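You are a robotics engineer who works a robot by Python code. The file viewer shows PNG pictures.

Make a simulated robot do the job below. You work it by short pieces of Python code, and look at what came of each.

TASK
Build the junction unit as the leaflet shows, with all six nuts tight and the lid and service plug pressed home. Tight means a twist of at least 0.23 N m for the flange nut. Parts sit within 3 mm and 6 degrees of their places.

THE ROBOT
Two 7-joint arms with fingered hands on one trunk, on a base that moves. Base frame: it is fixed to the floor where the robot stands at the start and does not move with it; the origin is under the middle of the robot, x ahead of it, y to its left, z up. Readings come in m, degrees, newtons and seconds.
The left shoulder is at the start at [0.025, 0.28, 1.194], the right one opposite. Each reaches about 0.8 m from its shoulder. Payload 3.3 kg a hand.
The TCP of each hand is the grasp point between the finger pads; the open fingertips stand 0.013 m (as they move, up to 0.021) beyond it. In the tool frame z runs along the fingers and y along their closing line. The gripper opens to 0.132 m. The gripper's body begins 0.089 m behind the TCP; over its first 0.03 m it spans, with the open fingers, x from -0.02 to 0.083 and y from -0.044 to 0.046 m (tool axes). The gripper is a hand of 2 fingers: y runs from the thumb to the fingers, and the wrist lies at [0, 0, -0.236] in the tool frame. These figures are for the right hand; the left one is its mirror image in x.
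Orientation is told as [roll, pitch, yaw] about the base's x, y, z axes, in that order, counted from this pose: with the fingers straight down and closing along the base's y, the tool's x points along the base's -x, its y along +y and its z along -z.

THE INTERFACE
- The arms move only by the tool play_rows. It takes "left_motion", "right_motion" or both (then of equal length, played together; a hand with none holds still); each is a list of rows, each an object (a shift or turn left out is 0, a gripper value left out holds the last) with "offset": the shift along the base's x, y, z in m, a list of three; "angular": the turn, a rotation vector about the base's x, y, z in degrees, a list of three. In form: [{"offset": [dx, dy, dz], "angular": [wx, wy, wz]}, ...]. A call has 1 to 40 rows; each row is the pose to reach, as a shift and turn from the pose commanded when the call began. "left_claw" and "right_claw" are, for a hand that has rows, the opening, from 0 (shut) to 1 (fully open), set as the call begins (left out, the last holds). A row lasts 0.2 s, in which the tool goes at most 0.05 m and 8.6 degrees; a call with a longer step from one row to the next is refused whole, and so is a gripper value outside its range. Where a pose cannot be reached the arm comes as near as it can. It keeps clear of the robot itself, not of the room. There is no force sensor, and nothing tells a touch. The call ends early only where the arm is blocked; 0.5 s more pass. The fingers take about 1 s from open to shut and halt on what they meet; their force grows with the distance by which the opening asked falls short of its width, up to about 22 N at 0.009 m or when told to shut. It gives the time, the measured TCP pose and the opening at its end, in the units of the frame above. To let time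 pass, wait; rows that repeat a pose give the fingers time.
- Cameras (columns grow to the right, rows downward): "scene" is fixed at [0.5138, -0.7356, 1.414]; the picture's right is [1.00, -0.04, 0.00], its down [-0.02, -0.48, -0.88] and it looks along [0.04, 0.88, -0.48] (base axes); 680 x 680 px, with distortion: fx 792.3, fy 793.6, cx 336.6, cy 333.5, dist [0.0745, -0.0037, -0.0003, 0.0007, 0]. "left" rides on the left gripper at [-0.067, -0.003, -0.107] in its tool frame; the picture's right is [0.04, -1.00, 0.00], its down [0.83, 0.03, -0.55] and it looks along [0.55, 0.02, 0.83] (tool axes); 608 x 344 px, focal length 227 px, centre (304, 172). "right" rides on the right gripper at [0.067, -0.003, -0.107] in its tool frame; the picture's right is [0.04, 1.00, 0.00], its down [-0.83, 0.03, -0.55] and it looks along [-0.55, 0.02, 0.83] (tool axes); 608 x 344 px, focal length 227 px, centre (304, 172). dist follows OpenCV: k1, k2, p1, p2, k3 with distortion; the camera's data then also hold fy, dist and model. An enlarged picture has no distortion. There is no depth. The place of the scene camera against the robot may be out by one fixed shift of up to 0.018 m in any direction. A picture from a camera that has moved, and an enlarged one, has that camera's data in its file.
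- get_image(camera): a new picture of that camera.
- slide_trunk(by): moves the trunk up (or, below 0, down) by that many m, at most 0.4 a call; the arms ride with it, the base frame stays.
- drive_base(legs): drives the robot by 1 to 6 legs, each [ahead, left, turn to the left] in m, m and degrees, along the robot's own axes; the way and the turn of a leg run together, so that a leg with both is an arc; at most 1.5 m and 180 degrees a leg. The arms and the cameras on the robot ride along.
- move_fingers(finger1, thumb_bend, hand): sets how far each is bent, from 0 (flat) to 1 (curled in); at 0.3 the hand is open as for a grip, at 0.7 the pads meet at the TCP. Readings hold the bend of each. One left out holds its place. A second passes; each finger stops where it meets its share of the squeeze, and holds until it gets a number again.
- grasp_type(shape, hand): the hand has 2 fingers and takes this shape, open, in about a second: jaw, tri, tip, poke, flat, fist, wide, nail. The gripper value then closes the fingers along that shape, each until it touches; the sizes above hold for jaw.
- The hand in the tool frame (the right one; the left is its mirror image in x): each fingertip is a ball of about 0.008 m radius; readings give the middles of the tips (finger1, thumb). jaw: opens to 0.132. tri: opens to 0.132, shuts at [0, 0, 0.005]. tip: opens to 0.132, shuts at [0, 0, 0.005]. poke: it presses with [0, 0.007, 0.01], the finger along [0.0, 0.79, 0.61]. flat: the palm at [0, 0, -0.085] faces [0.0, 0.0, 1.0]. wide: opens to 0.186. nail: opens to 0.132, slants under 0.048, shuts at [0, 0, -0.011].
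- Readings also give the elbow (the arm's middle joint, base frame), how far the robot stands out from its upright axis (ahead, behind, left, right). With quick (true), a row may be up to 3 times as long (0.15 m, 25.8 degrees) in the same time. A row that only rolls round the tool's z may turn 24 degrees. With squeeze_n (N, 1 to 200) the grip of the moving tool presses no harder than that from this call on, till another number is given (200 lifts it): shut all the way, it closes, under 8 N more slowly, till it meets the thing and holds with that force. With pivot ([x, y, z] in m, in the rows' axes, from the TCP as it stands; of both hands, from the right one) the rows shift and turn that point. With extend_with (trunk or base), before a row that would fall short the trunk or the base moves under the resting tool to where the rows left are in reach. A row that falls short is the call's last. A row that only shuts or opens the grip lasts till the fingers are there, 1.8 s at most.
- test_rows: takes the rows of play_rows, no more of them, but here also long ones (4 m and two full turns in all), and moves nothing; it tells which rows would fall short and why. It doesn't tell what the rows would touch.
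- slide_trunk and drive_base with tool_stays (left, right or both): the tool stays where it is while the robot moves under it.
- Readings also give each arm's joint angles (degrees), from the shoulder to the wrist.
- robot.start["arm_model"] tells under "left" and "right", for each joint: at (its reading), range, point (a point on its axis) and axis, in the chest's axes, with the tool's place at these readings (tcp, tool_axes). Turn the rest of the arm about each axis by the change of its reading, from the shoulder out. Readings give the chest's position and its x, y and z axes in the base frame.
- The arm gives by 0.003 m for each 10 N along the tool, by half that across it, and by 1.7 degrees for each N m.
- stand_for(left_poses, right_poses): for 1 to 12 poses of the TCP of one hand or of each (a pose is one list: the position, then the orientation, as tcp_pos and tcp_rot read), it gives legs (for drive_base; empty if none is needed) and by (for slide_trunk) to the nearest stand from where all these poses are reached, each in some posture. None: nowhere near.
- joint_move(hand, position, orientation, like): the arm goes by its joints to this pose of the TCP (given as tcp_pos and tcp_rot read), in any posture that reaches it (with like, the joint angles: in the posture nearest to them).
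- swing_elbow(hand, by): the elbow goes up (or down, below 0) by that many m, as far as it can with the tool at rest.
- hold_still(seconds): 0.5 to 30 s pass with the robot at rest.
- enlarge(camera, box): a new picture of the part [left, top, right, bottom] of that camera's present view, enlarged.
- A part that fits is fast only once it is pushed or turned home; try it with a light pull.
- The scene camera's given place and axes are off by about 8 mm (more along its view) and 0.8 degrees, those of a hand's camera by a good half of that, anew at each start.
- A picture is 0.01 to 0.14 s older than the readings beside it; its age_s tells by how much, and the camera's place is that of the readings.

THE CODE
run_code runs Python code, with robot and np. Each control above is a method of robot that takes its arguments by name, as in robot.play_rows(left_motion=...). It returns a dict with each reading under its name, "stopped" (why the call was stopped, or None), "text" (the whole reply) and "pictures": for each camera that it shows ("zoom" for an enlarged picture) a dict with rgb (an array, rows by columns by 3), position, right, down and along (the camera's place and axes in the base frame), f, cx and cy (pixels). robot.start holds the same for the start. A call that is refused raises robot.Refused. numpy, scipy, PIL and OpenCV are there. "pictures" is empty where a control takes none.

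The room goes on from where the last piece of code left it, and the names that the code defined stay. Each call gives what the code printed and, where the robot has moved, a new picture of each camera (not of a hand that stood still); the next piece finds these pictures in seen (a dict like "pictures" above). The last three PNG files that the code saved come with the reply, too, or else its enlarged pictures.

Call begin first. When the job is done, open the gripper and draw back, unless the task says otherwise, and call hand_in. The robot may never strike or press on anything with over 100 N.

Request:
begin()

```text
The code runs in /workdir/runs/start0.
t: 0.0
left_tcp_pos: [0.3335, 0.2377, 1.1069]
left_tcp_rot: [-0.1, 0.1, 0.1]
left_opening: 0.1317
left_shape: jaw
left_bend: [0.3, 0.3]
left_fingertips: [[-0.0003, 0.0737, 0.0045], [0.0, -0.0754, 0.0052]]
left_joint angles: [142.5, 30.5, -109.0, 110.8, -83.7, 43.2, -104.7]
left_elbow: [0.1983, 0.4065, 1.3921]
right_tcp_pos: [0.3422, -0.0532, 1.2095]
right_tcp_rot: [-0.1, -0.1, 0.1]
right_opening: 0.1318
right_shape: jaw
right_bend: [0.3, 0.3]
right_fingertips: [[-0.0002, 0.074, 0.0052], [0.0005, -0.0738, 0.0052]]
right_joint angles: [158.4, -15.2, -128.7, 66.3, -75.5, 80.6, 67.0]
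right_elbow: [0.1515, -0.1809, 1.4388]
trunk travel left (down, up): [-0.475, 0.286]
robot x, y, heading: [0.0022, 0.0027, 0.0]
stands out: [0.426, 0.28, 0.472, 0.343]
chest position: [0.0098, 0.0016, 1.193]
chest axes: [[0.9996, 0.0, -0.029], [0.0, 1.0, -0.0012], [0.029, 0.0012, 0.9996]]
at 0 s; pictures: scene, right, left
```

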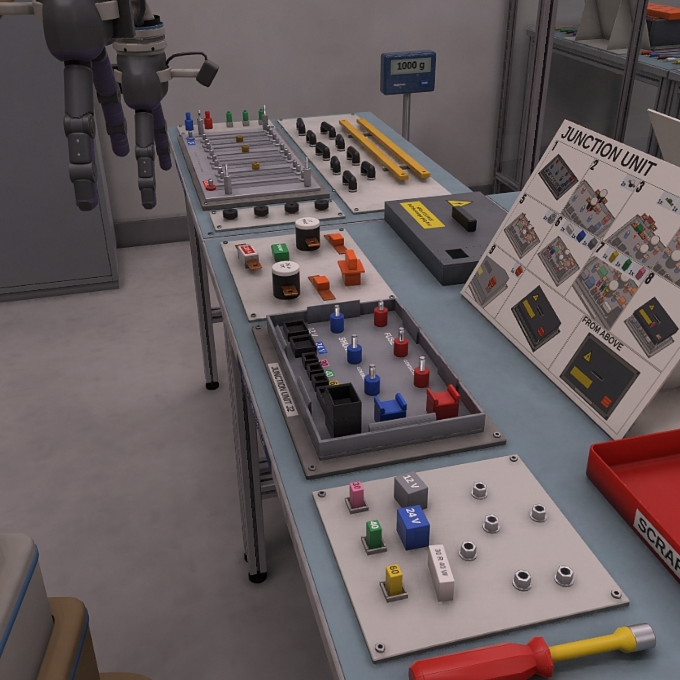

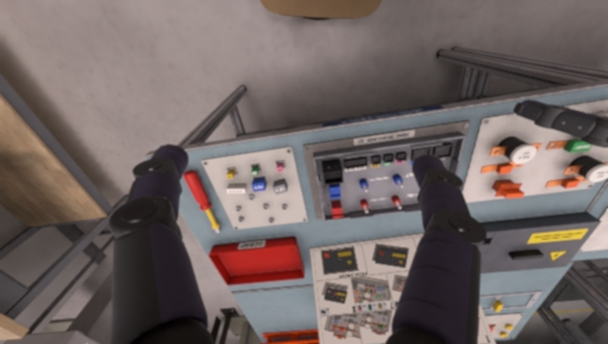

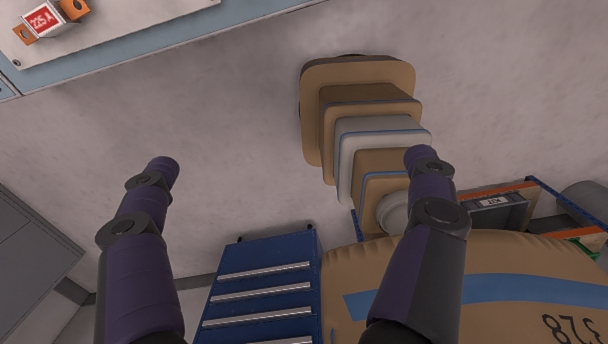

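```python
from PIL import Image
import cv2
print(robot.start.keys())
print(robot.start['arm_model'])
for k,v in robot.start['pictures'].items():
    print(k,{a:b for a,b in v.items() if a!='rgb'})
r=robot.enlarge(camera='scene',box=[460,110,680,330])
print(r.keys(), r['pictures']['zoom']['rgb'].shape)
r=robot.enlarge(camera='scene',box=[460,230,680,450])
r=robot.enlarge(camera='scene',box=[250,270,510,490])
```

```text
dict_keys(['stopped', 'text', 't', 'left_tcp_pos', 'left_tcp_rot', 'left_opening', 'left_shape', 'left_bend', 'left_fingertips', 'left_joint angles', 'left_elbow', 'right_tcp_pos', 'right_tcp_rot', 'right_opening', 'right_shape', 'right_bend', 'right_fingertips', 'right_joint angles', 'right_elbow', 'trunk travel left (down, up)', 'robot x, y, heading', 'stands out', 'chest position', 'chest axes', 'pictures', 'arm_model'])
{'left': {'at': [142.51, 30.52, -108.96, 110.84, -83.65, 43.19, -104.69], 'range': [[-66.0, 170.0], [-23.0, 147.0], [-147.0, 147.0], [2.0, 144.0], [-84.0, 84.0], [-115.0, 115.0], [-172.0, 172.0]], 'point': [[0.0162, 0.2127, 0.0011], [0.0162, 0.2787, 0.0012], [0.0619, 0.323, 0.0611], [0.1839, 0.4033, 0.2061], [0.2681, 0.222, 0.2119], [0.3166, 0.2344, 0.1618], [0.3183, 0.2345, 0.1068]], 'axis': [[0.0, -1.0, -0.0012], [-0.7953, -0.0008, 0.6062], [-0.5222, -0.507, -0.6857], [0.6522, 0.2807, -0.7042], [-0.6835, -0.184, -0.7064], [-0.2537, 0.9672, -0.0064], [-0.0311, -0.0016, 0.9995]], 'slides': [False, False, False, False, False, False, False], 'tcp': [0.3239, 0.2347, -0.0745], 'tool_axes': [[-0.9995, -0.0002, -0.0311], [-0.0002, 1.0, 0.0016], [0.0311, 0.0016, -0.9995]]}, 'right': {'at': [158.37, -15.2, -128.7, 66.29, -75.5, 80.6, 67.01], 'range': [[-66.0, 170.0], [-23.0, 147.0], [-147.0, 147.0], [2.0, 144.0], [-84.0, 84.0], [-115.0, 115.0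], [-172.0, 172.0]], 'point': [[0.0163, -0.2156, 0.0006], [0.0163, -0.2817, 0.0005], [0.0471, -0.2589, 0.079], [0.1334, -0.1843, 0.2503], [0.2568, -0.0287, 0.2741], [0.3214, -0.0559, 0.2646], [0.3232, -0.0559, 0.2096]], 'axis': [[0.0, -1.0, -0.0012], [0.9307, 0.0005, -0.3658], [0.3529, 0.2611, 0.8985], [-0.7863, 0.6032, 0.1336], [0.1193, -0.064, 0.9908], [0.39, 0.9207, 0.0125], [0.0314, 0.0003, -0.9995]], 'slides': [False, False, False, False, False, False, False], 'tcp': [0.3289, -0.0559, 0.0283], 'tool_axes': [[-0.9995, -0.0005, -0.0314], [-0.0005, 1.0, 0.0003], [0.0314, 0.0003, -0.9995]]}}
scene {'position': array([ 0.5138, -0.7356,  1.414 ]), 'right': array([ 0.999 , -0.0441,  0.    ]), 'down': array([-0.0211, -0.4781, -0.8781]), 'along': array([ 0.0387,  0.8772, -0.4785]), 'f': 792.3, 'cx': 336.6, 'cy': 333.5, 'fy': 793.6, 'dist': array([ 0.0745, -0.0037, -0.0003,  0.0007,  0.    ]), 'model': 'radial', 'age_s': 0.036}
right {'position': array([ 0.2765, -0.0553,  1.3184]), 'right': array([-4.140e-02,  9.991e-01, -7.000e-04]), 'down': array([0.8331, 0.035 , 0.5519]), 'along': array([ 0.5515,  0.0222, -0.8339]), 'f': 226.7, 'cx': 304.0, 'cy': 172.0, 'age_s': 0.029}
left {'position': array([0.4007, 0.2357, 1.2142]), 'right': array([-0.04  , -0.9992,  0.0015]), 'down': array([-0.831 ,  0.0341,  0.5552]), 'along': array([-0.5548,  0.021 , -0.8317]), 'f': 226.7, 'cx': 304.0, 'cy': 172.0, 'age_s': 0.017}
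dict_keys(['stopped', 'text', '3.12 times; it has an f, cx and cy of its own', 'pictures']) (680, 680, 3)
at 0 s; pictures: 002_zoom.png, 003_zoom.png, 004_zoom.png
```

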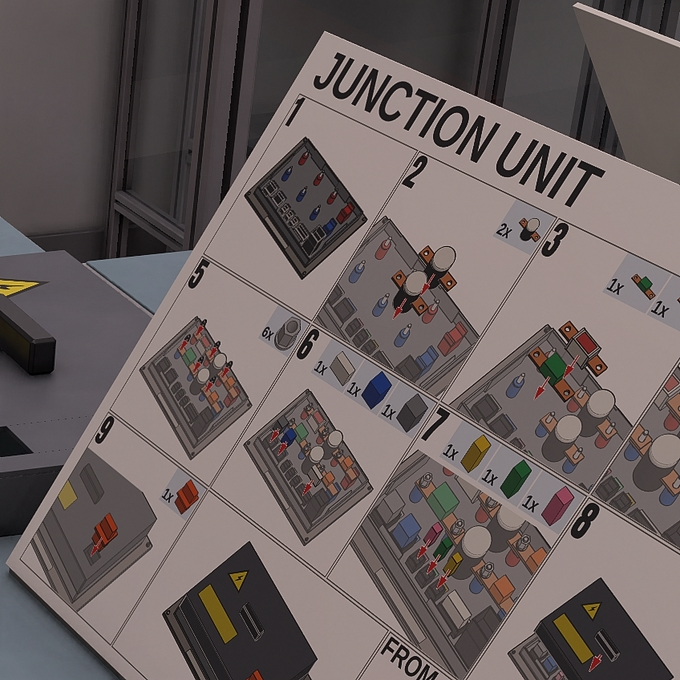

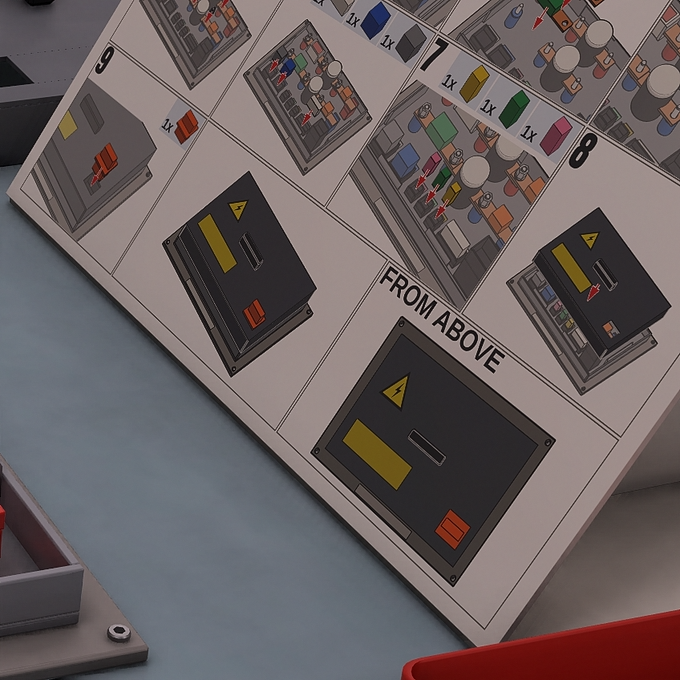

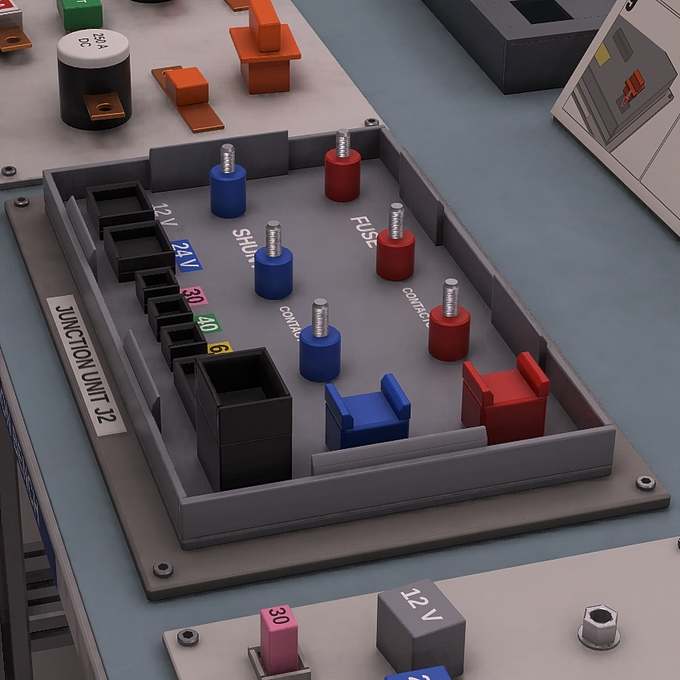

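```python
r=robot.enlarge(camera='scene',box=[210,190,390,370])
r=robot.enlarge(camera='scene',box=[310,440,670,680])
r=robot.enlarge(camera='right',box=[290,230,490,344])
```

```text
at 0 s; pictures: 005_zoom.png, 006_zoom.png, 007_zoom.png
```

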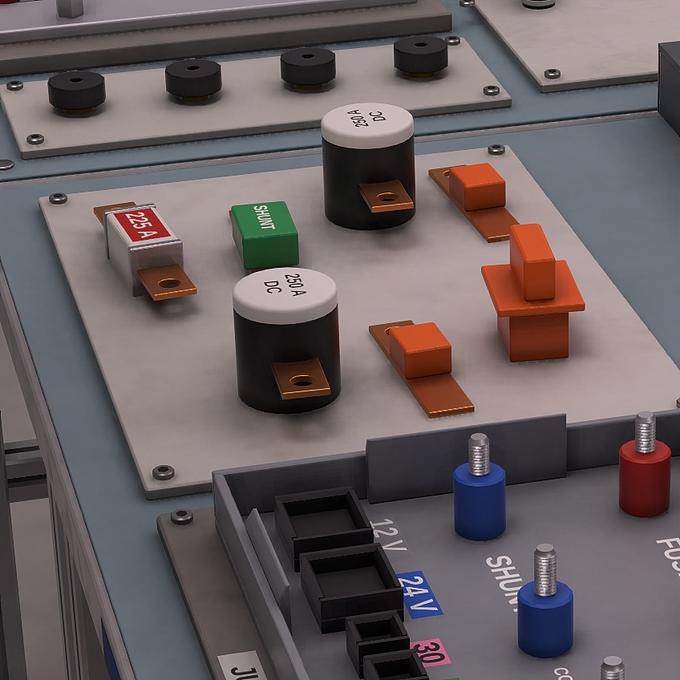

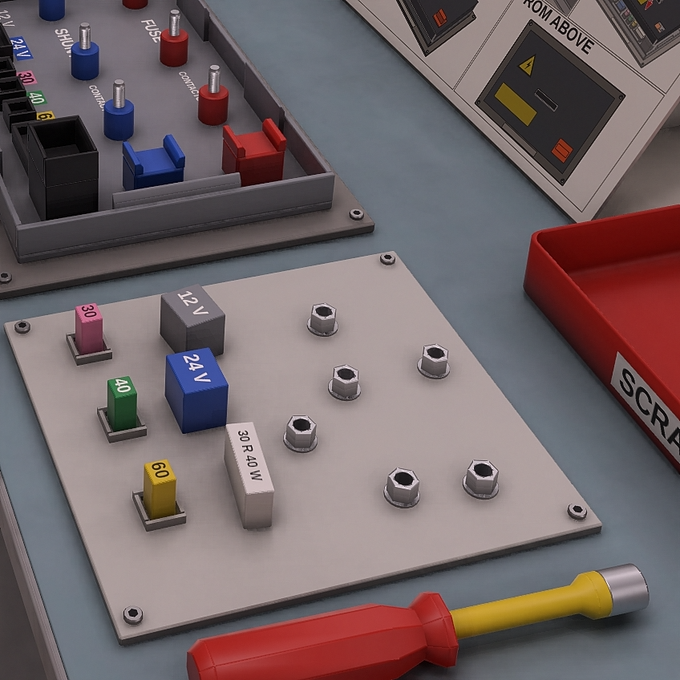

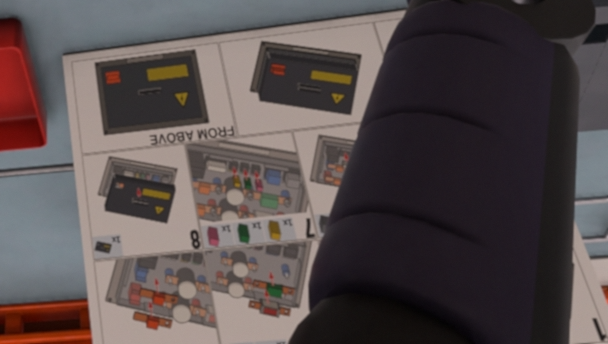

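```python
from scipy.spatial.transform import Rotation as Rot
import time, json, pickle
np.set_printoptions(precision=4,suppress=True,linewidth=160)
R0=np.diag([-1.,1,-1])
def rpy2R(rpy): return Rot.from_euler('xyz',rpy,degrees=True).as_matrix()@R0
def R2rpy(R): return Rot.from_matrix(R@R0.T).as_euler('xyz',degrees=True)
def ray(p,uv):
    u,v=uv
    fy=p.get('fy',p['f'])
    if 'dist' in p and p['dist'] is not None:
        K=np.array([[p['f'],0,p['cx']],[0,fy,p['cy']],[0,0,1]])
        x,y=cv2.undistortPoints(np.array([[[u,v]]],float),K,np.array(p['dist']))[0,0]
    else:
        x,y=(u-p['cx'])/p['f'],(v-p['cy'])/fy
    d=x*np.array(p['right'])+y*np.array(p['down'])+np.array(p['along'])
    return np.array(p['position']),d/np.linalg.norm(d)
def proj(p,X):
    X=np.atleast_2d(X)-p['position']
    c=np.stack([X@p['right'],X@p['down'],X@p['along']],1)
    x=c[:,0]/c[:,2];y=c[:,1]/c[:,2]
    if 'dist' in p and p['dist'] is not None:
        k1,k2,p1,p2,k3=p['dist'];r2=x*x+y*y
        s=1+k1*r2+k2*r2**2+k3*r2**3
        x,y=x*s+2*p1*x*y+p2*(r2+2*x*x),y*s+p1*(r2+2*y*y)+2*p2*x*y
    return np.stack([x*p['f']+p['cx'],y*p.get('fy',p['f'])+p['cy']],1).squeeze()
def onz(p,uv,z):
    o,d=ray(p,uv);return o+d*(z-o[2])/d[2]
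def tri(*obs):
    A=np.zeros((3,3));b=np.zeros(3);rs=[ray(p,uv) for p,uv in obs]
    for o,d in rs:
        M=np.eye(3)-np.outer(d,d);A+=M;b+=M@o
    X=np.linalg.solve(A,b)
    return X,np.array([np.linalg.norm(np.cross(X-o,d)) for o,d in rs])
S=robot.start['pictures']['scene'];Rr=robot.start['pictures']['right']
print(tri((S,(379,648)),(Rr,(206,163))))
print(tri((S,(616,594)),(Rr,(238,226))))
print(tri((S,(513,459)),(Rr,(304,218))))
print(tri((S,(321,494)),(Rr,(288,150))))
print(tri((S,(620,438)),(Rr,(311,249))))
print(tri((S,(286,267)),(Rr,(523,154))))
print(robot.start['text'])
```

```text
(array([ 0.567 , -0.2749,  0.8604]), array([0.0031, 0.0031]))
(array([ 0.7835, -0.2253,  0.8587]), array([0.0058, 0.0058]))
(array([ 0.7376, -0.035 ,  0.8638]), array([0.0054, 0.0054]))
(array([ 0.5234, -0.0808,  0.8624]), array([0.0034, 0.0034]))
(array([ 0.8657, -0.0079,  0.8684]), array([0.0059, 0.0059]))
(array([0.484 , 0.4018, 0.9121]), array([0.0015, 0.0015]))
t: 0.0
left_tcp_pos: [0.3335, 0.2377, 1.1069]
left_tcp_rot: [-0.1, 0.1, 0.1]
left_opening: 0.1317
left_shape: jaw
left_bend: [0.3, 0.3]
left_fingertips: [[-0.0003, 0.0737, 0.0045], [0.0, -0.0754, 0.0052]]
left_joint angles: [142.5, 30.5, -109.0, 110.8, -83.7, 43.2, -104.7]
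left_elbow: [0.1983, 0.4065, 1.3921]
right_tcp_pos: [0.3422, -0.0532, 1.2095]
right_tcp_rot: [-0.1, -0.1, 0.1]
right_opening: 0.1318
right_shape: jaw
right_bend: [0.3, 0.3]
right_fingertips: [[-0.0002, 0.074, 0.0052], [0.0005, -0.0738, 0.0052]]
right_joint angles: [158.4, -15.2, -128.7, 66.3, -75.5, 80.6, 67.0]
right_elbow: [0.1515, -0.1809, 1.4388]
trunk travel left (down, up): [-0.475, 0.286]
robot x, y, heading: [0.0022, 0.0027, 0.0]
stands out: [0.426, 0.28, 0.472, 0.343]
chest position: [0.0098, 0.0016, 1.193]
chest axes: [[0.9996, 0.0, -0.029], [0.0, 1.0, -0.0012], [0.029, 0.0012, 0.9996]]
at 0 s; pictures: none, as the robot has not moved
```

```python
ST=dict(robot.start)
CMD={h:[np.array(ST[h+'_tcp_pos']),rpy2R(ST[h+'_tcp_rot'])] for h in('left','right')}
def upd(r):
    for k,v in r.items():
        if k not in('pictures',): ST[k]=v
    return r
def pose(h): return np.array(ST[h+'_tcp_pos']),rpy2R(ST[h+'_tcp_rot'])
def mkrows(p0,Rm0,p1,Rm1,step=0.04,astep=7.5,nmin=1):
    rv=Rot.from_matrix(Rm1@Rm0.T).as_rotvec(degrees=True);d=np.array(p1)-p0
    n=int(max(nmin,np.ceil(np.linalg.norm(d)/step),np.ceil(np.linalg.norm(rv)/astep)))
    return [{'offset':(d*(i+1)/n).tolist(),'angular':(rv*(i+1)/n).tolist()} for i in range(n)]
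print(robot.test_rows(right_motion=mkrows(*CMD['right'],[0.6,0.0,1.15],rpy2R([0,-30,13])))['text'])
P=[[0.59,0.13,0.90,0,0,13],[0.7,-0.2,0.87,0,0,13],[0.55,0.42,0.88,0,0,13]]
print(robot.stand_for(right_poses=P)['text'])
print(robot.stand_for(left_poses=P)['text'])
```

```text
right hand would fall short: row 4, 5, 6, 7 (row 4: the arm would meet the robot's body; short by 0.02 m and 2.0 degrees; the last pose is in reach with the trunk moved by 0.25 m; with extend_with the robot looks for a place from which the rows are in reach)
right fingertips at the last pose, as now bent (base frame): [[0.585, 0.072, 1.147], [0.618, -0.073, 1.147]]
legs: [[0.225, 0.225, 0.0], [0.0, 0.0, 30.0]]
by: -0.1
legs: [[0.225, -0.225, 0.0], [0.0, 0.0, -15.0]]
by: 0.0
at 0 s; pictures: scene
```

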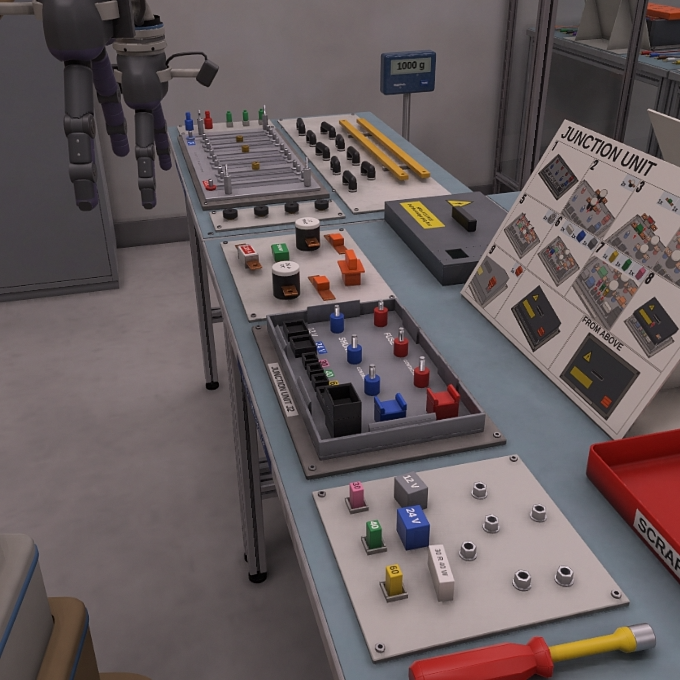

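```python
Ll=robot.start['pictures']['left']
print('legs',onz(S,(212,387),0),onz(S,(257,579),0),onz(Rr,(243,88),0),onz(Rr,(440,53),0))
print('edge',onz(S,(345,680),0.855),onz(S,(205,238),0.855),onz(Rr,(190,147),.855),onz(Rr,(608,82),.855))
for z in (0.1,0.2,0.3):
    print('base',z,onz(Ll,(302,63),z),onz(Ll,(414,60),z),onz(Rr,(265,12),z),onz(Rr,(378,12),z))
r=robot.enlarge(camera='left',box=[240,30,500,260])
r=robot.enlarge(camera='scene',box=[0,300,380,680])
r=robot.enlarge(camera='right',box=[160,0,560,226])
```

```text
legs [0.1994 1.5052 0.    ] [0.3863 0.6531 0.    ] [ 0.599 -0.385  0.   ] [0.3813 0.6522 0.    ]
edge [ 0.5399 -0.298   0.855 ] [0.3277 0.6754 0.855 ] [ 0.5254 -0.3061  0.855 ] [0.3492 0.5374 0.855 ]
base 0.1 [0.2436 0.2493 0.1   ] [ 0.2357 -0.2489  0.1   ] [ 0.2473 -0.229   0.1   ] [0.2267 0.2669 0.1   ]
base 0.2 [0.2577 0.2481 0.2   ] [ 0.2505 -0.2054  0.2   ] [ 0.2497 -0.2147  0.2   ] [0.2308 0.2405 0.2   ]
base 0.3 [0.2718 0.2469 0.3   ] [ 0.2653 -0.1619  0.3   ] [ 0.2521 -0.2005  0.3   ] [0.2349 0.214  0.3   ]
at 0 s; pictures: 012_zoom.png, 013_zoom.png, 014_zoom.png
```

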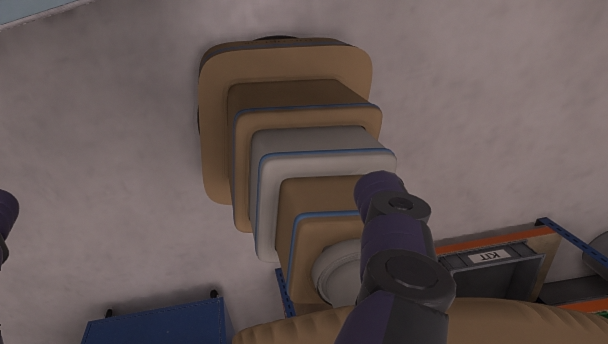

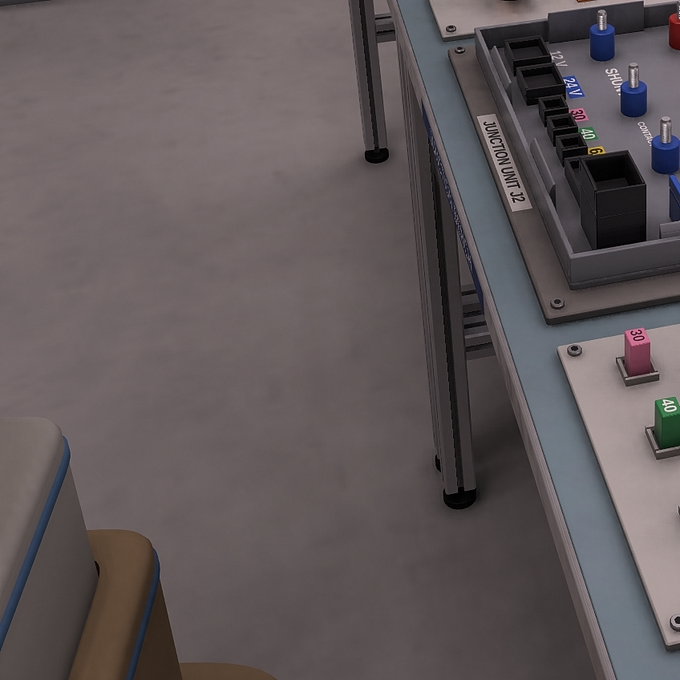

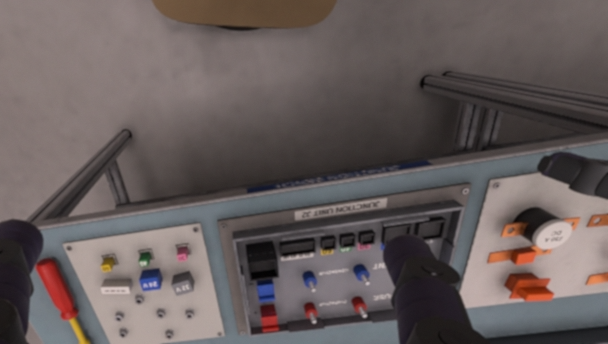

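```python
AM=robot.start['arm_model']
def fk_chest(h,q):
    m=AM[h];T=np.eye(4);pts=[]
    for i in range(7):
        a=np.array(m['axis'][i]);a=a/np.linalg.norm(a);p=np.array(m['point'][i])
        pts.append(T[:3,:3]@p+T[:3,3])
        Rm=Rot.from_rotvec(a*np.radians(q[i]-m['at'][i])).as_matrix()
        A=np.eye(4);A[:3,:3]=Rm;A[:3,3]=p-Rm@p
        T=T@A
    return T[:3,:3]@np.array(m['tcp'])+T[:3,3],T[:3,:3]@np.array(m['tool_axes']).T,np.array(pts)
for h in AM:
    p,Rm,pts=fk_chest(h,AM[h]['at']);print(h,np.linalg.norm(np.diff(pts,axis=0),axis=1),np.linalg.norm(pts[3]-pts[1]),np.linalg.norm(pts[5]-pts[3]))
r=upd(robot.drive_base(legs=[[0.0,0.0,12.3],[0.17,0.0,0.0]]))
print(r['text'])
```

```text
left [0.066  0.0874 0.2058 0.2    0.0708 0.055 ] 0.29263024450661285 0.21931481938072492
right [0.0661 0.0874 0.2058 0.2    0.0707 0.055 ] 0.29257342668123504 0.2281119242827959
t: 3.2
left_tcp_pos: [0.4393, 0.3399, 1.1062]
left_tcp_rot: [0.0, 0.0, 12.4]
left_opening: 0.1317
left_shape: jaw
left_bend: [0.3, 0.3]
left_fingertips: [[-0.0003, 0.0737, 0.0045], [0.0, -0.0754, 0.0052]]
left_joint angles: [142.5, 30.6, -109.0, 110.8, -83.7, 43.2, -104.8]
left_elbow: [0.2696, 0.4764, 1.3932]
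right_tcp_pos: [0.5107, 0.0578, 1.2098]
right_tcp_rot: [-0.1, 0.1, 12.6]
right_opening: 0.1318
right_shape: jaw
right_bend: [0.3, 0.3]
right_fingertips: [[-0.0002, 0.074, 0.0052], [0.0005, -0.0738, 0.0052]]
right_joint angles: [158.4, -15.4, -128.9, 66.2, -75.4, 80.9, 67.0]
right_elbow: [0.348, -0.1106, 1.4417]
trunk travel left (down, up): [-0.475, 0.286]
robot x, y, heading: [0.1644, 0.0375, 12.2]
stands out: [0.425, 0.294, 0.473, 0.343]
chest position: [0.1738, 0.0396, 1.1939]
chest axes: [[0.9762, 0.2151, -0.0289], [-0.2153, 0.9766, -0.0013], [0.0279, 0.0075, 0.9996]]
at 3 s; pictures: scene, right, left
```

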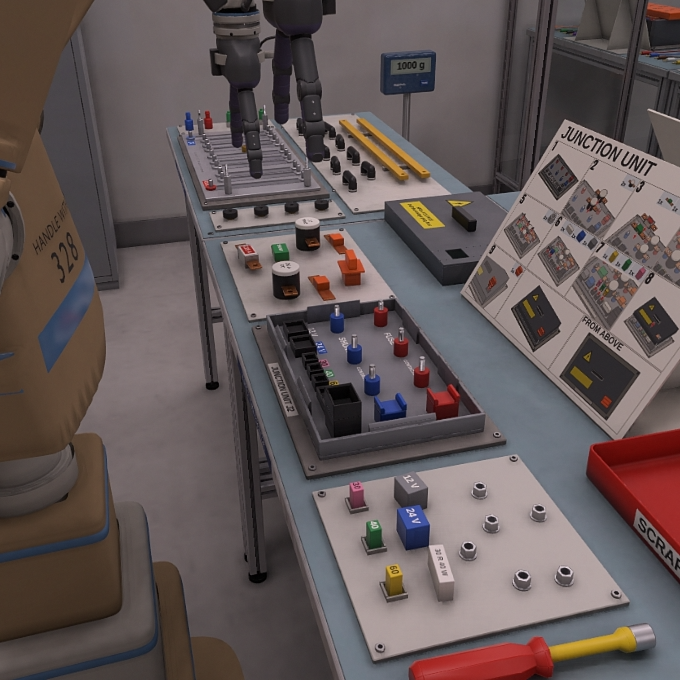

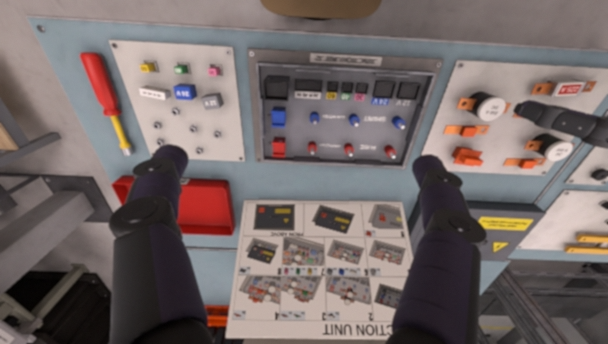

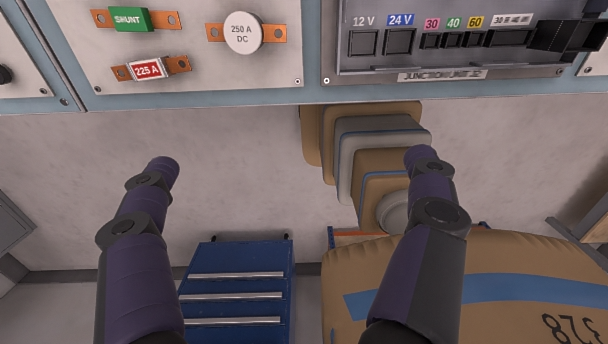

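```python
def zoom(cam,box):
    return robot.enlarge(camera=cam,box=[float(b) for b in box])['pictures']['zoom']
def save(img,name,rot=False,scale=1):
    a=np.ascontiguousarray(img[::-1,::-1]) if rot else img
    if scale!=1: a=cv2.resize(a,None,fx=scale,fy=scale,interpolation=cv2.INTER_CUBIC)
    Image.fromarray(a).save(name)
V1=dict(seen)
z1=zoom('right',[228,262,328,322]);z2=zoom('right',[310,262,410,322]);z3=zoom('right',[230,222,330,282]);z4=zoom('right',[312,222,412,282])
print(z1['rgb'].shape,z1['f'])
save(np.hstack([z1['rgb'],z2['rgb']]),'a.png',True,1.5)
save(np.hstack([z3['rgb'],z4['rgb']]),'b.png',True,1.5)
```

```text
(344, 608, 3) 1299.7
at 3 s; pictures: a.png, b.png
```

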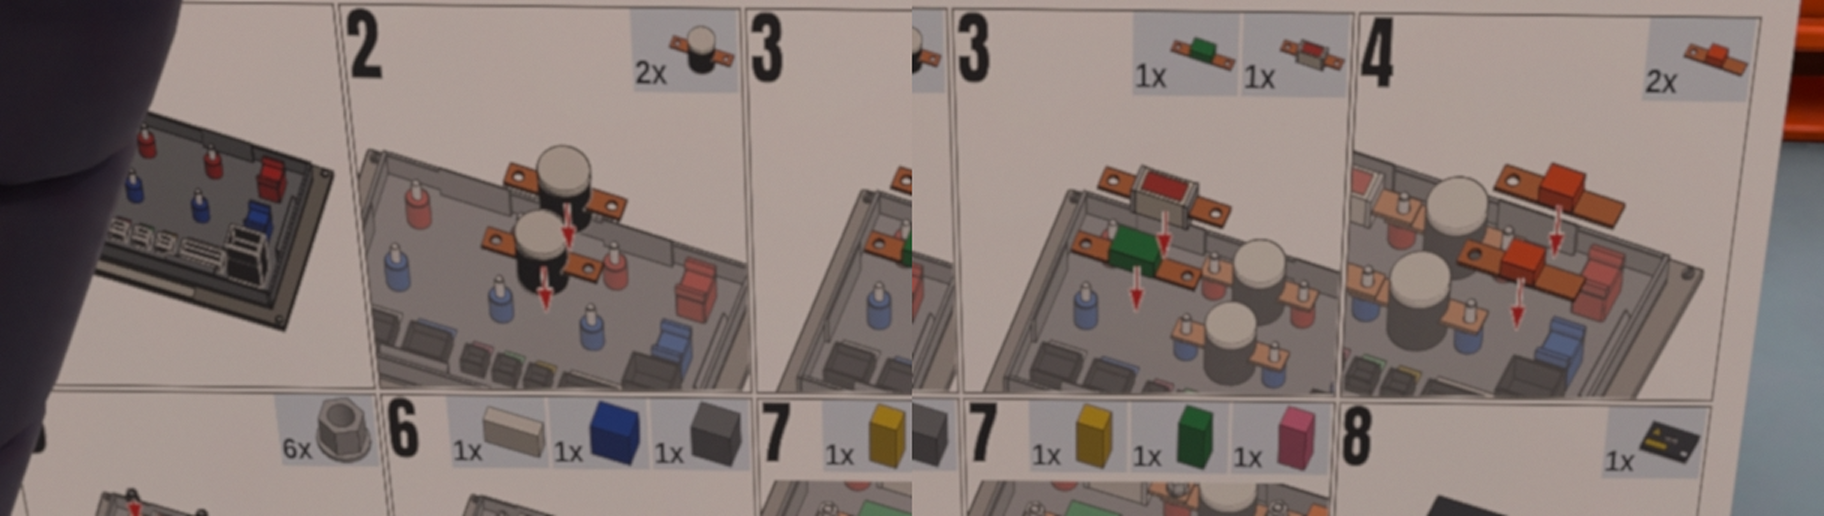

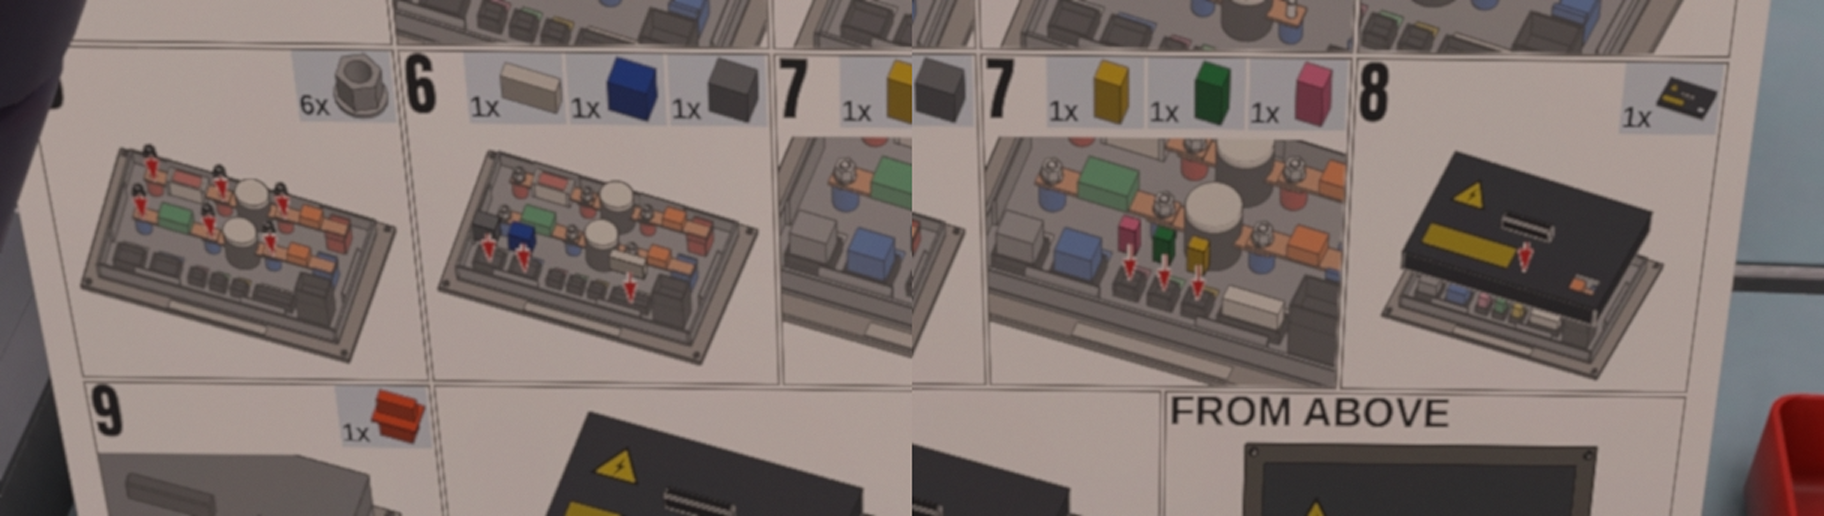

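```python
TH=12.3
RB=Rot.from_euler('z',TH,degrees=True).as_matrix()
def B2W(p): return RB@np.array(p,float)
def W2B(p): return RB.T@np.array(p,float)
def RBy(yaw,pitch=0,roll=0): return rpy2R([roll,pitch,yaw])   # orientation in the bench frame
def poseB(h):
    p,Rm=pose(h);return W2B(p),RB.T@Rm
CMD={}
def sync(h=None):
    for k in ([h] if h else ['left','right']): CMD[k]=list(poseB(k))
sync()
def rep(h):
    p,Rm=poseB(h)
    e=(p-CMD[h][0])*1000;ea=Rot.from_matrix(Rm@CMD[h][1].T).as_rotvec(degrees=True)
    print(h[0],'t%.0f'%ST['t'],'p',p,'rpy',np.round(R2rpy(Rm),1),'err mm',np.round(e,1),'deg',np.round(ea,2),'open',ST[h+'_opening'],'q',ST[h+'_joint angles'])
def rowsB(h,wps,step=0.04,astep=7.5,start=None):
    p0,Rm0=start or CMD[h];pc,Rc=p0,Rm0;rows=[]
    for (p1,Rm1) in wps:
        p1=np.array(p1,float)
        rv=Rot.from_matrix(Rm1@Rc.T).as_rotvec(degrees=True);d=p1-pc
        n=int(max(1,np.ceil(np.linalg.norm(d)/step-1e-6),np.ceil(np.linalg.norm(rv)/astep-1e-6)))
        for i in range(n):
            t=(i+1)/n;Ri=Rot.from_rotvec(rv*t,degrees=True).as_matrix()@Rc
            rows.append((pc+d*t,Ri))
        pc,Rc=p1,Rm1
    return rows
def torows(h,rows):
    p0,Rm0=CMD[h]
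    return [{'offset':B2W(p-p0).tolist(),'angular':B2W(Rot.from_matrix(Ri@Rm0.T).as_rotvec(degrees=True)).tolist()} for p,Ri in rows]
LAST={}
def play(h,rows,claw=None,sq=None,quiet=False,**kw):
    r=None
    for i in range(0,len(rows),40):
        ch=rows[i:i+40];a={h+'_motion':torows(h,ch)}
        if claw is not None: a[h+'_claw']=float(np.clip(claw,0,1))
        if sq is not None: a['squeeze_n']=sq
        r=upd(robot.play_rows(**a,**kw));LAST['r']=r
        if r['stopped']:
            print('STOPPED',r['stopped']);CMD[h]=[ch[-1][0].copy(),ch[-1][1].copy()];rep(h);sync(h);raise RuntimeError('stopped')
        CMD[h]=[ch[-1][0].copy(),ch[-1][1].copy()]
    if not quiet: rep(h)
    return r
def go(h,p=None,Rm=None,step=0.04,astep=7.5,**kw):
    if p is None: p=CMD[h][0]
    if Rm is None: Rm=CMD[h][1]
    return play(h,rowsB(h,[(p,Rm)],step,astep),**kw)
def test(h,wps,step=0.04,astep=7.5):
    rows=rowsB(h,wps,step,astep)
    if len(rows)>40: rows=[rows[int(round(i))] for i in np.linspace(0,len(rows)-1,40)]
    t=robot.test_rows(**{h+'_motion':torows(h,rows)})['text'];return t.split('\n')[0]
def camB(p):
    q=dict(p)
    for k in('position','right','down','along'): q[k]=W2B(p[k])
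    return q
rep('left');rep('right')
print('robot',W2B(list(ST['robot x, y, heading'][:2])+[0]))
for wp in [([0.55,-0.1,1.05],RBy(0)),([0.6,-0.15,1.05],RBy(90)),([0.6,-0.15,1.05],RBy(-90)),([0.68,0.05,0.95],RBy(90)),([0.68,0.05,0.95],RBy(0)),([0.68,-0.3,0.9],RBy(0))]:
    print(wp[0],test('right',[wp]))
t0=time.time();z=zoom('right',[200,50,302,108]);print(time.time()-t0)
```

```text
l t3 p [0.5016 0.2385 1.1062] rpy [0.  0.  0.1] err mm [0. 0. 0.] deg [0. 0. 0.] open 0.1317 q [142.5, 30.6, -109.0, 110.8, -83.7, 43.2, -104.8]
r t3 p [ 0.5113 -0.0523  1.2098] rpy [-0.1  0.1  0.3] err mm [0. 0. 0.] deg [0. 0. 0.] open 0.1318 q [158.4, -15.4, -128.9, 66.2, -75.4, 80.9, 67.0]
robot [0.1686 0.0016 0.    ]
[0.55, -0.1, 1.05] every row is in reach
[0.6, -0.15, 1.05] every row is in reach
[0.6, -0.15, 1.05] every row is in reach
[0.68, 0.05, 0.95] right hand would fall short: row 5, 6, 7, 8, 9, 10, 11, 12 (row 5: the arm would meet the robot's body; short by 0.029 m and 7.0 degrees; no clear posture reaches the last pose from here; it does with the base 0.141 m ahead and 0.141 to the left; it does with the tool turned by [25.0, -16.0, 0.0] degrees about the base axes; with extend_with the robot looks for a place from which the rows are in reach)
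[0.68, 0.05, 0.95] right hand would fall short: row 4, 5, 6, 7, 8, 9 (row 4: the arm would meet the robot's body; short by 0.038 m and 0.0 degrees; no clear posture reaches the last pose from here; it does with the base 0.141 m ahead and 0.141 to the left; it does with the tool turned by [25.0, -16.0, 0.0] degrees about the base axes; with extend_with the robot looks for a place from which the rows are in reach)
[0.68, -0.3, 0.9] every row is in reach
0.8271379470825195
at 3 s; pictures: scene, 027_zoom.png
```

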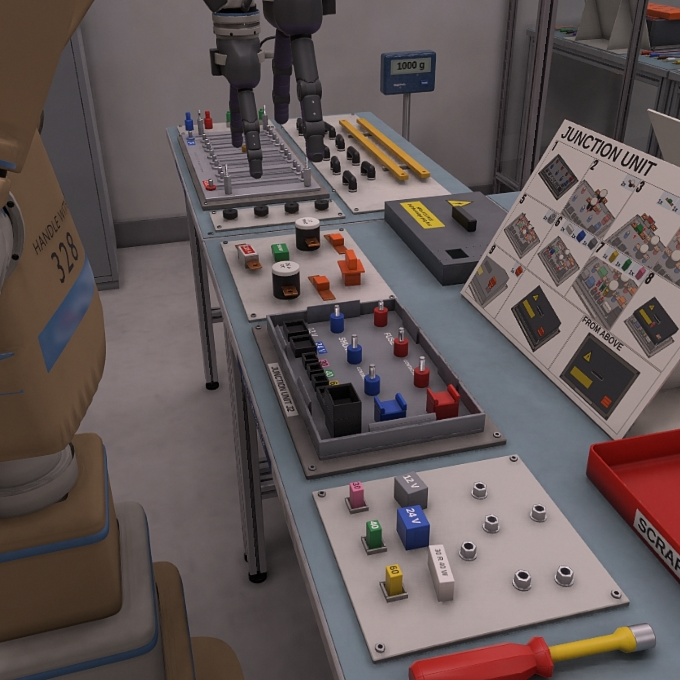

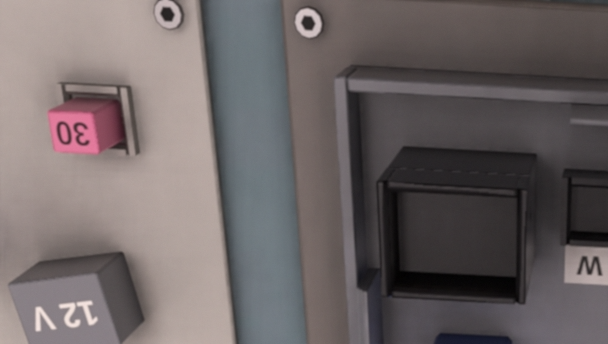

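```python
def snap(cam):
    p=camB(robot.get_image(camera=cam)['pictures'][cam]);p['cam']=cam
    if cam!='scene': p['tcp']=poseB(cam)
    return p
def zoomB(cam,box):
    p=camB(zoom(cam,box));p['cam']=cam
    if cam!='scene': p['tcp']=poseB(cam)
    return p
def boxat(p,uv,k=6):
    H,W=p['rgb'].shape[:2];w,h=W/k,H/k
    l=np.clip(uv[0]-w/2,0,W-w);t=np.clip(uv[1]-h/2,0,H-h)
    return [l,t,l+w,t+h]
def ortho(p,c,half,res=0.0001,half2=None):
    # plan view of plane z=c[2]; up = +u, left = +v
    half2=half2 or half
    n=int(round(2*half/res));m=int(round(2*half2/res))
    uu=c[0]+half-(np.arange(n)+.5)*res;vv=c[1]+half2-(np.arange(m)+.5)*res
    U,V=np.meshgrid(uu,vv,indexing='ij')
    px=proj(p,np.stack([U.ravel(),V.ravel(),np.full(U.size,c[2])],1)).reshape(n,m,2).astype(np.float32)
    img=cv2.remap(p['rgb'],px[...,0]+PO,px[...,1]+PO,cv2.INTER_CUBIC,borderValue=(255,0,255))
    f=lambda x,y: np.array([c[0]+half-(y+.5)*res,c[1]+half2-(x+.5)*res,c[2]])
    return img,f
PO=-0.5
v=snap('right')
ini={'R1':(113,45),'R2':(228,52),'R3':(240,157),'U1':(252,54),'U2':(438,64),'U3':(258,161),'U4':(405,167),'L1':(461,64)}
SC={k:onz(v,uv,0.865) for k,uv in ini.items()}
print(SC)
ims=[]
for k,X in SC.items():
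    z=zoomB('right',boxat(v,proj(v,X)));print(z['f'],z['cx'],z['cy'],boxat(v,proj(v,X)))
    ims.append(ortho(z,X,0.012)[0])
save(np.vstack([np.hstack(ims[:4]),np.hstack(ims[4:])]),'a.png')
```

```text
{'R1': array([ 0.4924, -0.3882,  0.865 ]), 'R2': array([ 0.4944, -0.1882,  0.865 ]), 'R3': array([ 0.7091, -0.1907,  0.865 ]), 'U1': array([ 0.4956, -0.1458,  0.865 ]), 'U2': array([0.4968, 0.1914, 0.865 ]), 'U3': array([ 0.7179, -0.1501,  0.865 ]), 'U4': array([0.7185, 0.1956, 0.865 ]), 'L1': array([0.495 , 0.2331, 0.865 ])}
1358.5 1448.4 933.1 [np.float64(62.36317588566808), np.float64(16.341694872272146), np.float64(163.6965092190014), np.float64(73.67502820560549)]
1358.5 759.5 891.2 [np.float64(177.34408796806295), np.float64(23.328800288905175), np.float64(278.6774213013963), np.float64(80.66213362223851)]
1358.5 687.6 261.9 [np.float64(189.33168314671335), np.float64(128.32607169411673), np.float64(290.6650164800467), np.float64(185.65940502745008)]
1358.5 615.6 879.2 [np.float64(201.340691501879), np.float64(25.32612858324018), np.float64(302.6740248352123), np.float64(82.65946191657352)]
1359.2 -499.5 819.9 [np.float64(387.3223859100572), np.float64(35.306049005043164), np.float64(488.65571924339054), np.float64(92.63938233837649)]
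1358.5 579.7 237.9 [np.float64(207.32941274003647), np.float64(132.32452303526364), np.float64(308.6627460733698), np.float64(189.65785636859698)]
1359.2 -301.6 202.3 [np.float64(354.31815004761194), np.float64(138.3117162638114), np.float64(455.65148338094525), np.float64(195.64504959714475)]
1359.2 -637.4 819.9 [np.float64(410.3210975127363), np.float64(35.303607731972605), np.float64(511.6544308460696), np.float64(92.63694106530593)]
at 3 s; pictures: a.png
```

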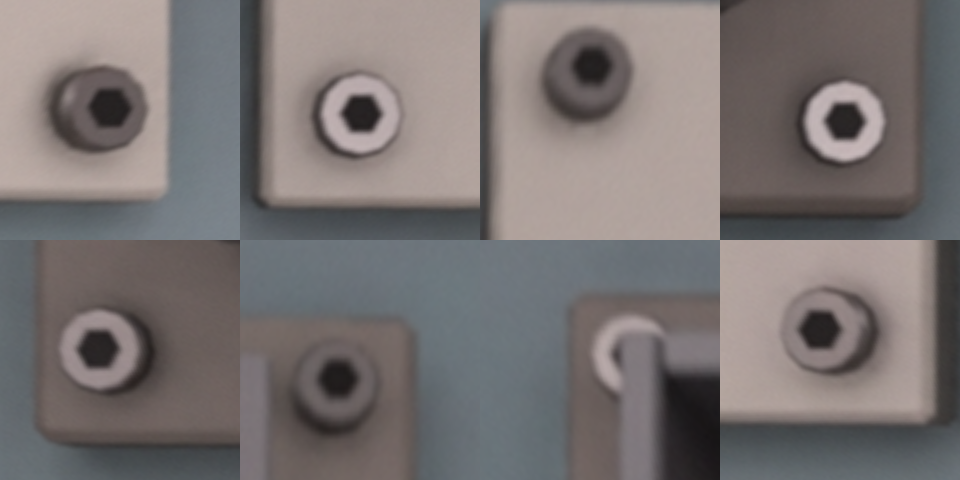

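```python
from scipy import ndimage as ndi
def det_screw(z,X,half=0.012):
    img,f=ortho(z,X,half)
    g=cv2.GaussianBlur(img.astype(np.float32).mean(2),(0,0),1.0)
    bad=(img[...,0]==255)&(img[...,1]==0)&(img[...,2]==255)
    yy,xx=np.mgrid[-34:35,-34:35];rr=np.hypot(xx,yy)
    T=np.where(rr<19,-1.,np.where((rr>24)&(rr<33),1.,0)).astype(np.float32);M=(T!=0).astype(np.float32)
    s=cv2.matchTemplate(np.log(g+10),T,cv2.TM_CCOEFF_NORMED,mask=M);s=np.nan_to_num(s,nan=0,posinf=0,neginf=0)
    iy,ix=np.unravel_index(s.argmax(),s.shape);sc=s.max()
    pa=g[iy:iy+69,ix:ix+69]
    if sc<0.88 or bad[iy:iy+69,ix:ix+69].any(): return None
    lo=np.median(pa[rr<12]);hi=np.percentile(pa[(rr>25)&(rr<32)],30)
    if hi-lo<12: return None
    w=np.clip(((lo+hi)/2-pa)/(hi-lo)*3+.5,0,1)*(rr<30)
    area=w.sum()*0.01
    if not 9<area<19: return None
    cx=ix+34+(w*xx).sum()/w.sum();cy=iy+34+(w*yy).sum()/w.sum()
    return f(cx,cy),sc,area
SC={'R1':[0.4935,-0.387],'R2':[0.495,-0.188],'R3':[0.7145,-0.190],'R4':[0.7145,-0.389],'U1':[0.4955,-0.146],'U2':[0.4978,0.1935],'U3':[0.716,-0.148],'U4':[0.719,0.193],'L1':[0.498,0.235],'L2':[0.499,0.445],'L3':[0.719,0.234],'L4':[0.72,0.445]}
SC={k:np.array(v+[0.865]) for k,v in SC.items()}
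OBS=[];VIEWS=[]
def collect(cam,half=0.014):
    v=snap(cam);vi=len(VIEWS);v['base']=list(ST['robot x, y, heading']);v['q']=ST.get(cam+'_joint angles');VIEWS.append(v);got={}
    H,W=v['rgb'].shape[:2]
    for k,X in SC.items():
        if (X-v['position'])@v['along']<0.03: continue
        uv=proj(v,X)
        if not(8<uv[0]<W-8 and 8<uv[1]<H-8): continue
        z=zoomB(cam,boxat(v,uv))
        d=det_screw(z,X,half)
        if d is None: continue
        c=d[0]-z['position'];xy=np.array([c@z['right'],c@z['down']])/(c@z['along'])
        OBS.append((vi,k,xy));got[k]=np.round((d[0]-X)[:2]*1000,1).tolist()
    print(cam,vi,got)
    return v
collect('right')
for p,Rm in [([0.56,-0.15,1.04],RBy(0)),([0.58,-0.2,1.04],RBy(80)),([0.60,-0.25,1.04],RBy(0,-15)),([0.60,-0.15,1.04],RBy(-80))]:
    go('right',p,Rm);collect('right')
```

```text
right 0 {'R1': [0.1, -0.2], 'R2': [-0.0, -0.3], 'R3': [-0.1, 0.1], 'U1': [0.0, -0.3], 'U2': [0.1, 0.0], 'U3': [0.0, 0.1], 'L1': [-0.0, 0.1]}
r t6 p [ 0.5553 -0.1511  1.0447] rpy [0.  0.1 0.3] err mm [-4.7 -1.1  4.7] deg [-0.   0.1  0.3] open 0.1318 q [135.5, 12.4, -119.7, 99.0, -64.8, 39.3, 84.0]
right 1 {'R1': [-0.6, 0.1], 'R2': [-0.7, -2.0], 'R3': [-2.9, -1.6], 'U1': [-0.8, -1.9], 'U3': [-2.5, -1.5], 'L3': [-3.2, -4.9]}
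r t8 p [ 0.578  -0.2013  1.0418] rpy [-0.2 -0.3 80. ] err mm [-2.  -1.3  1.8] deg [ 0.26 -0.25 -0.  ] open 0.1318 q [136.7, 16.9, -127.2, 97.0, -63.2, 39.6, -4.5]
right 2 {'R2': [0.4, -2.2], 'R3': [-2.2, -1.7], 'U1': [-0.4, -1.3], 'U2': [-0.8, -2.7], 'U3': [-2.4, -0.8], 'L1': [-0.3, -5.0], 'L3': [-3.8, -6.2]}
r t11 p [ 0.5988 -0.2518  1.0408] rpy [  0.  -14.9  -0.3] err mm [-1.2 -1.8  0.8] deg [ 0.   0.1 -0.3] open 0.1318 q [134.3, 32.7, -117.9, 111.2, -70.6, 17.1, 76.2]
right 3 {'R3': [-1.6, -5.5], 'R4': [-3.7, -4.0], 'U3': [-1.1, -4.7]}
r t14 p [ 0.5973 -0.1513  1.0415] rpy [ -0.1  -0.4 -80.3] err mm [-2.7 -1.3  1.5] deg [-0.41  0.03 -0.3 ] open 0.1318 q [128.5, 8.2, -117.7, 82.1, -74.5, 38.9, 150.5]
right 4 {'R1': [-0.2, -1.3], 'R2': [-0.0, -2.7], 'R3': [-2.4, -2.7], 'R4': [-3.8, -1.9], 'U1': [-0.8, -3.1], 'U3': [-2.7, -3.0]}
at 13 s; pictures: scene, right, 084_zoom.png, 085_zoom.png, 086_zoom.png
```

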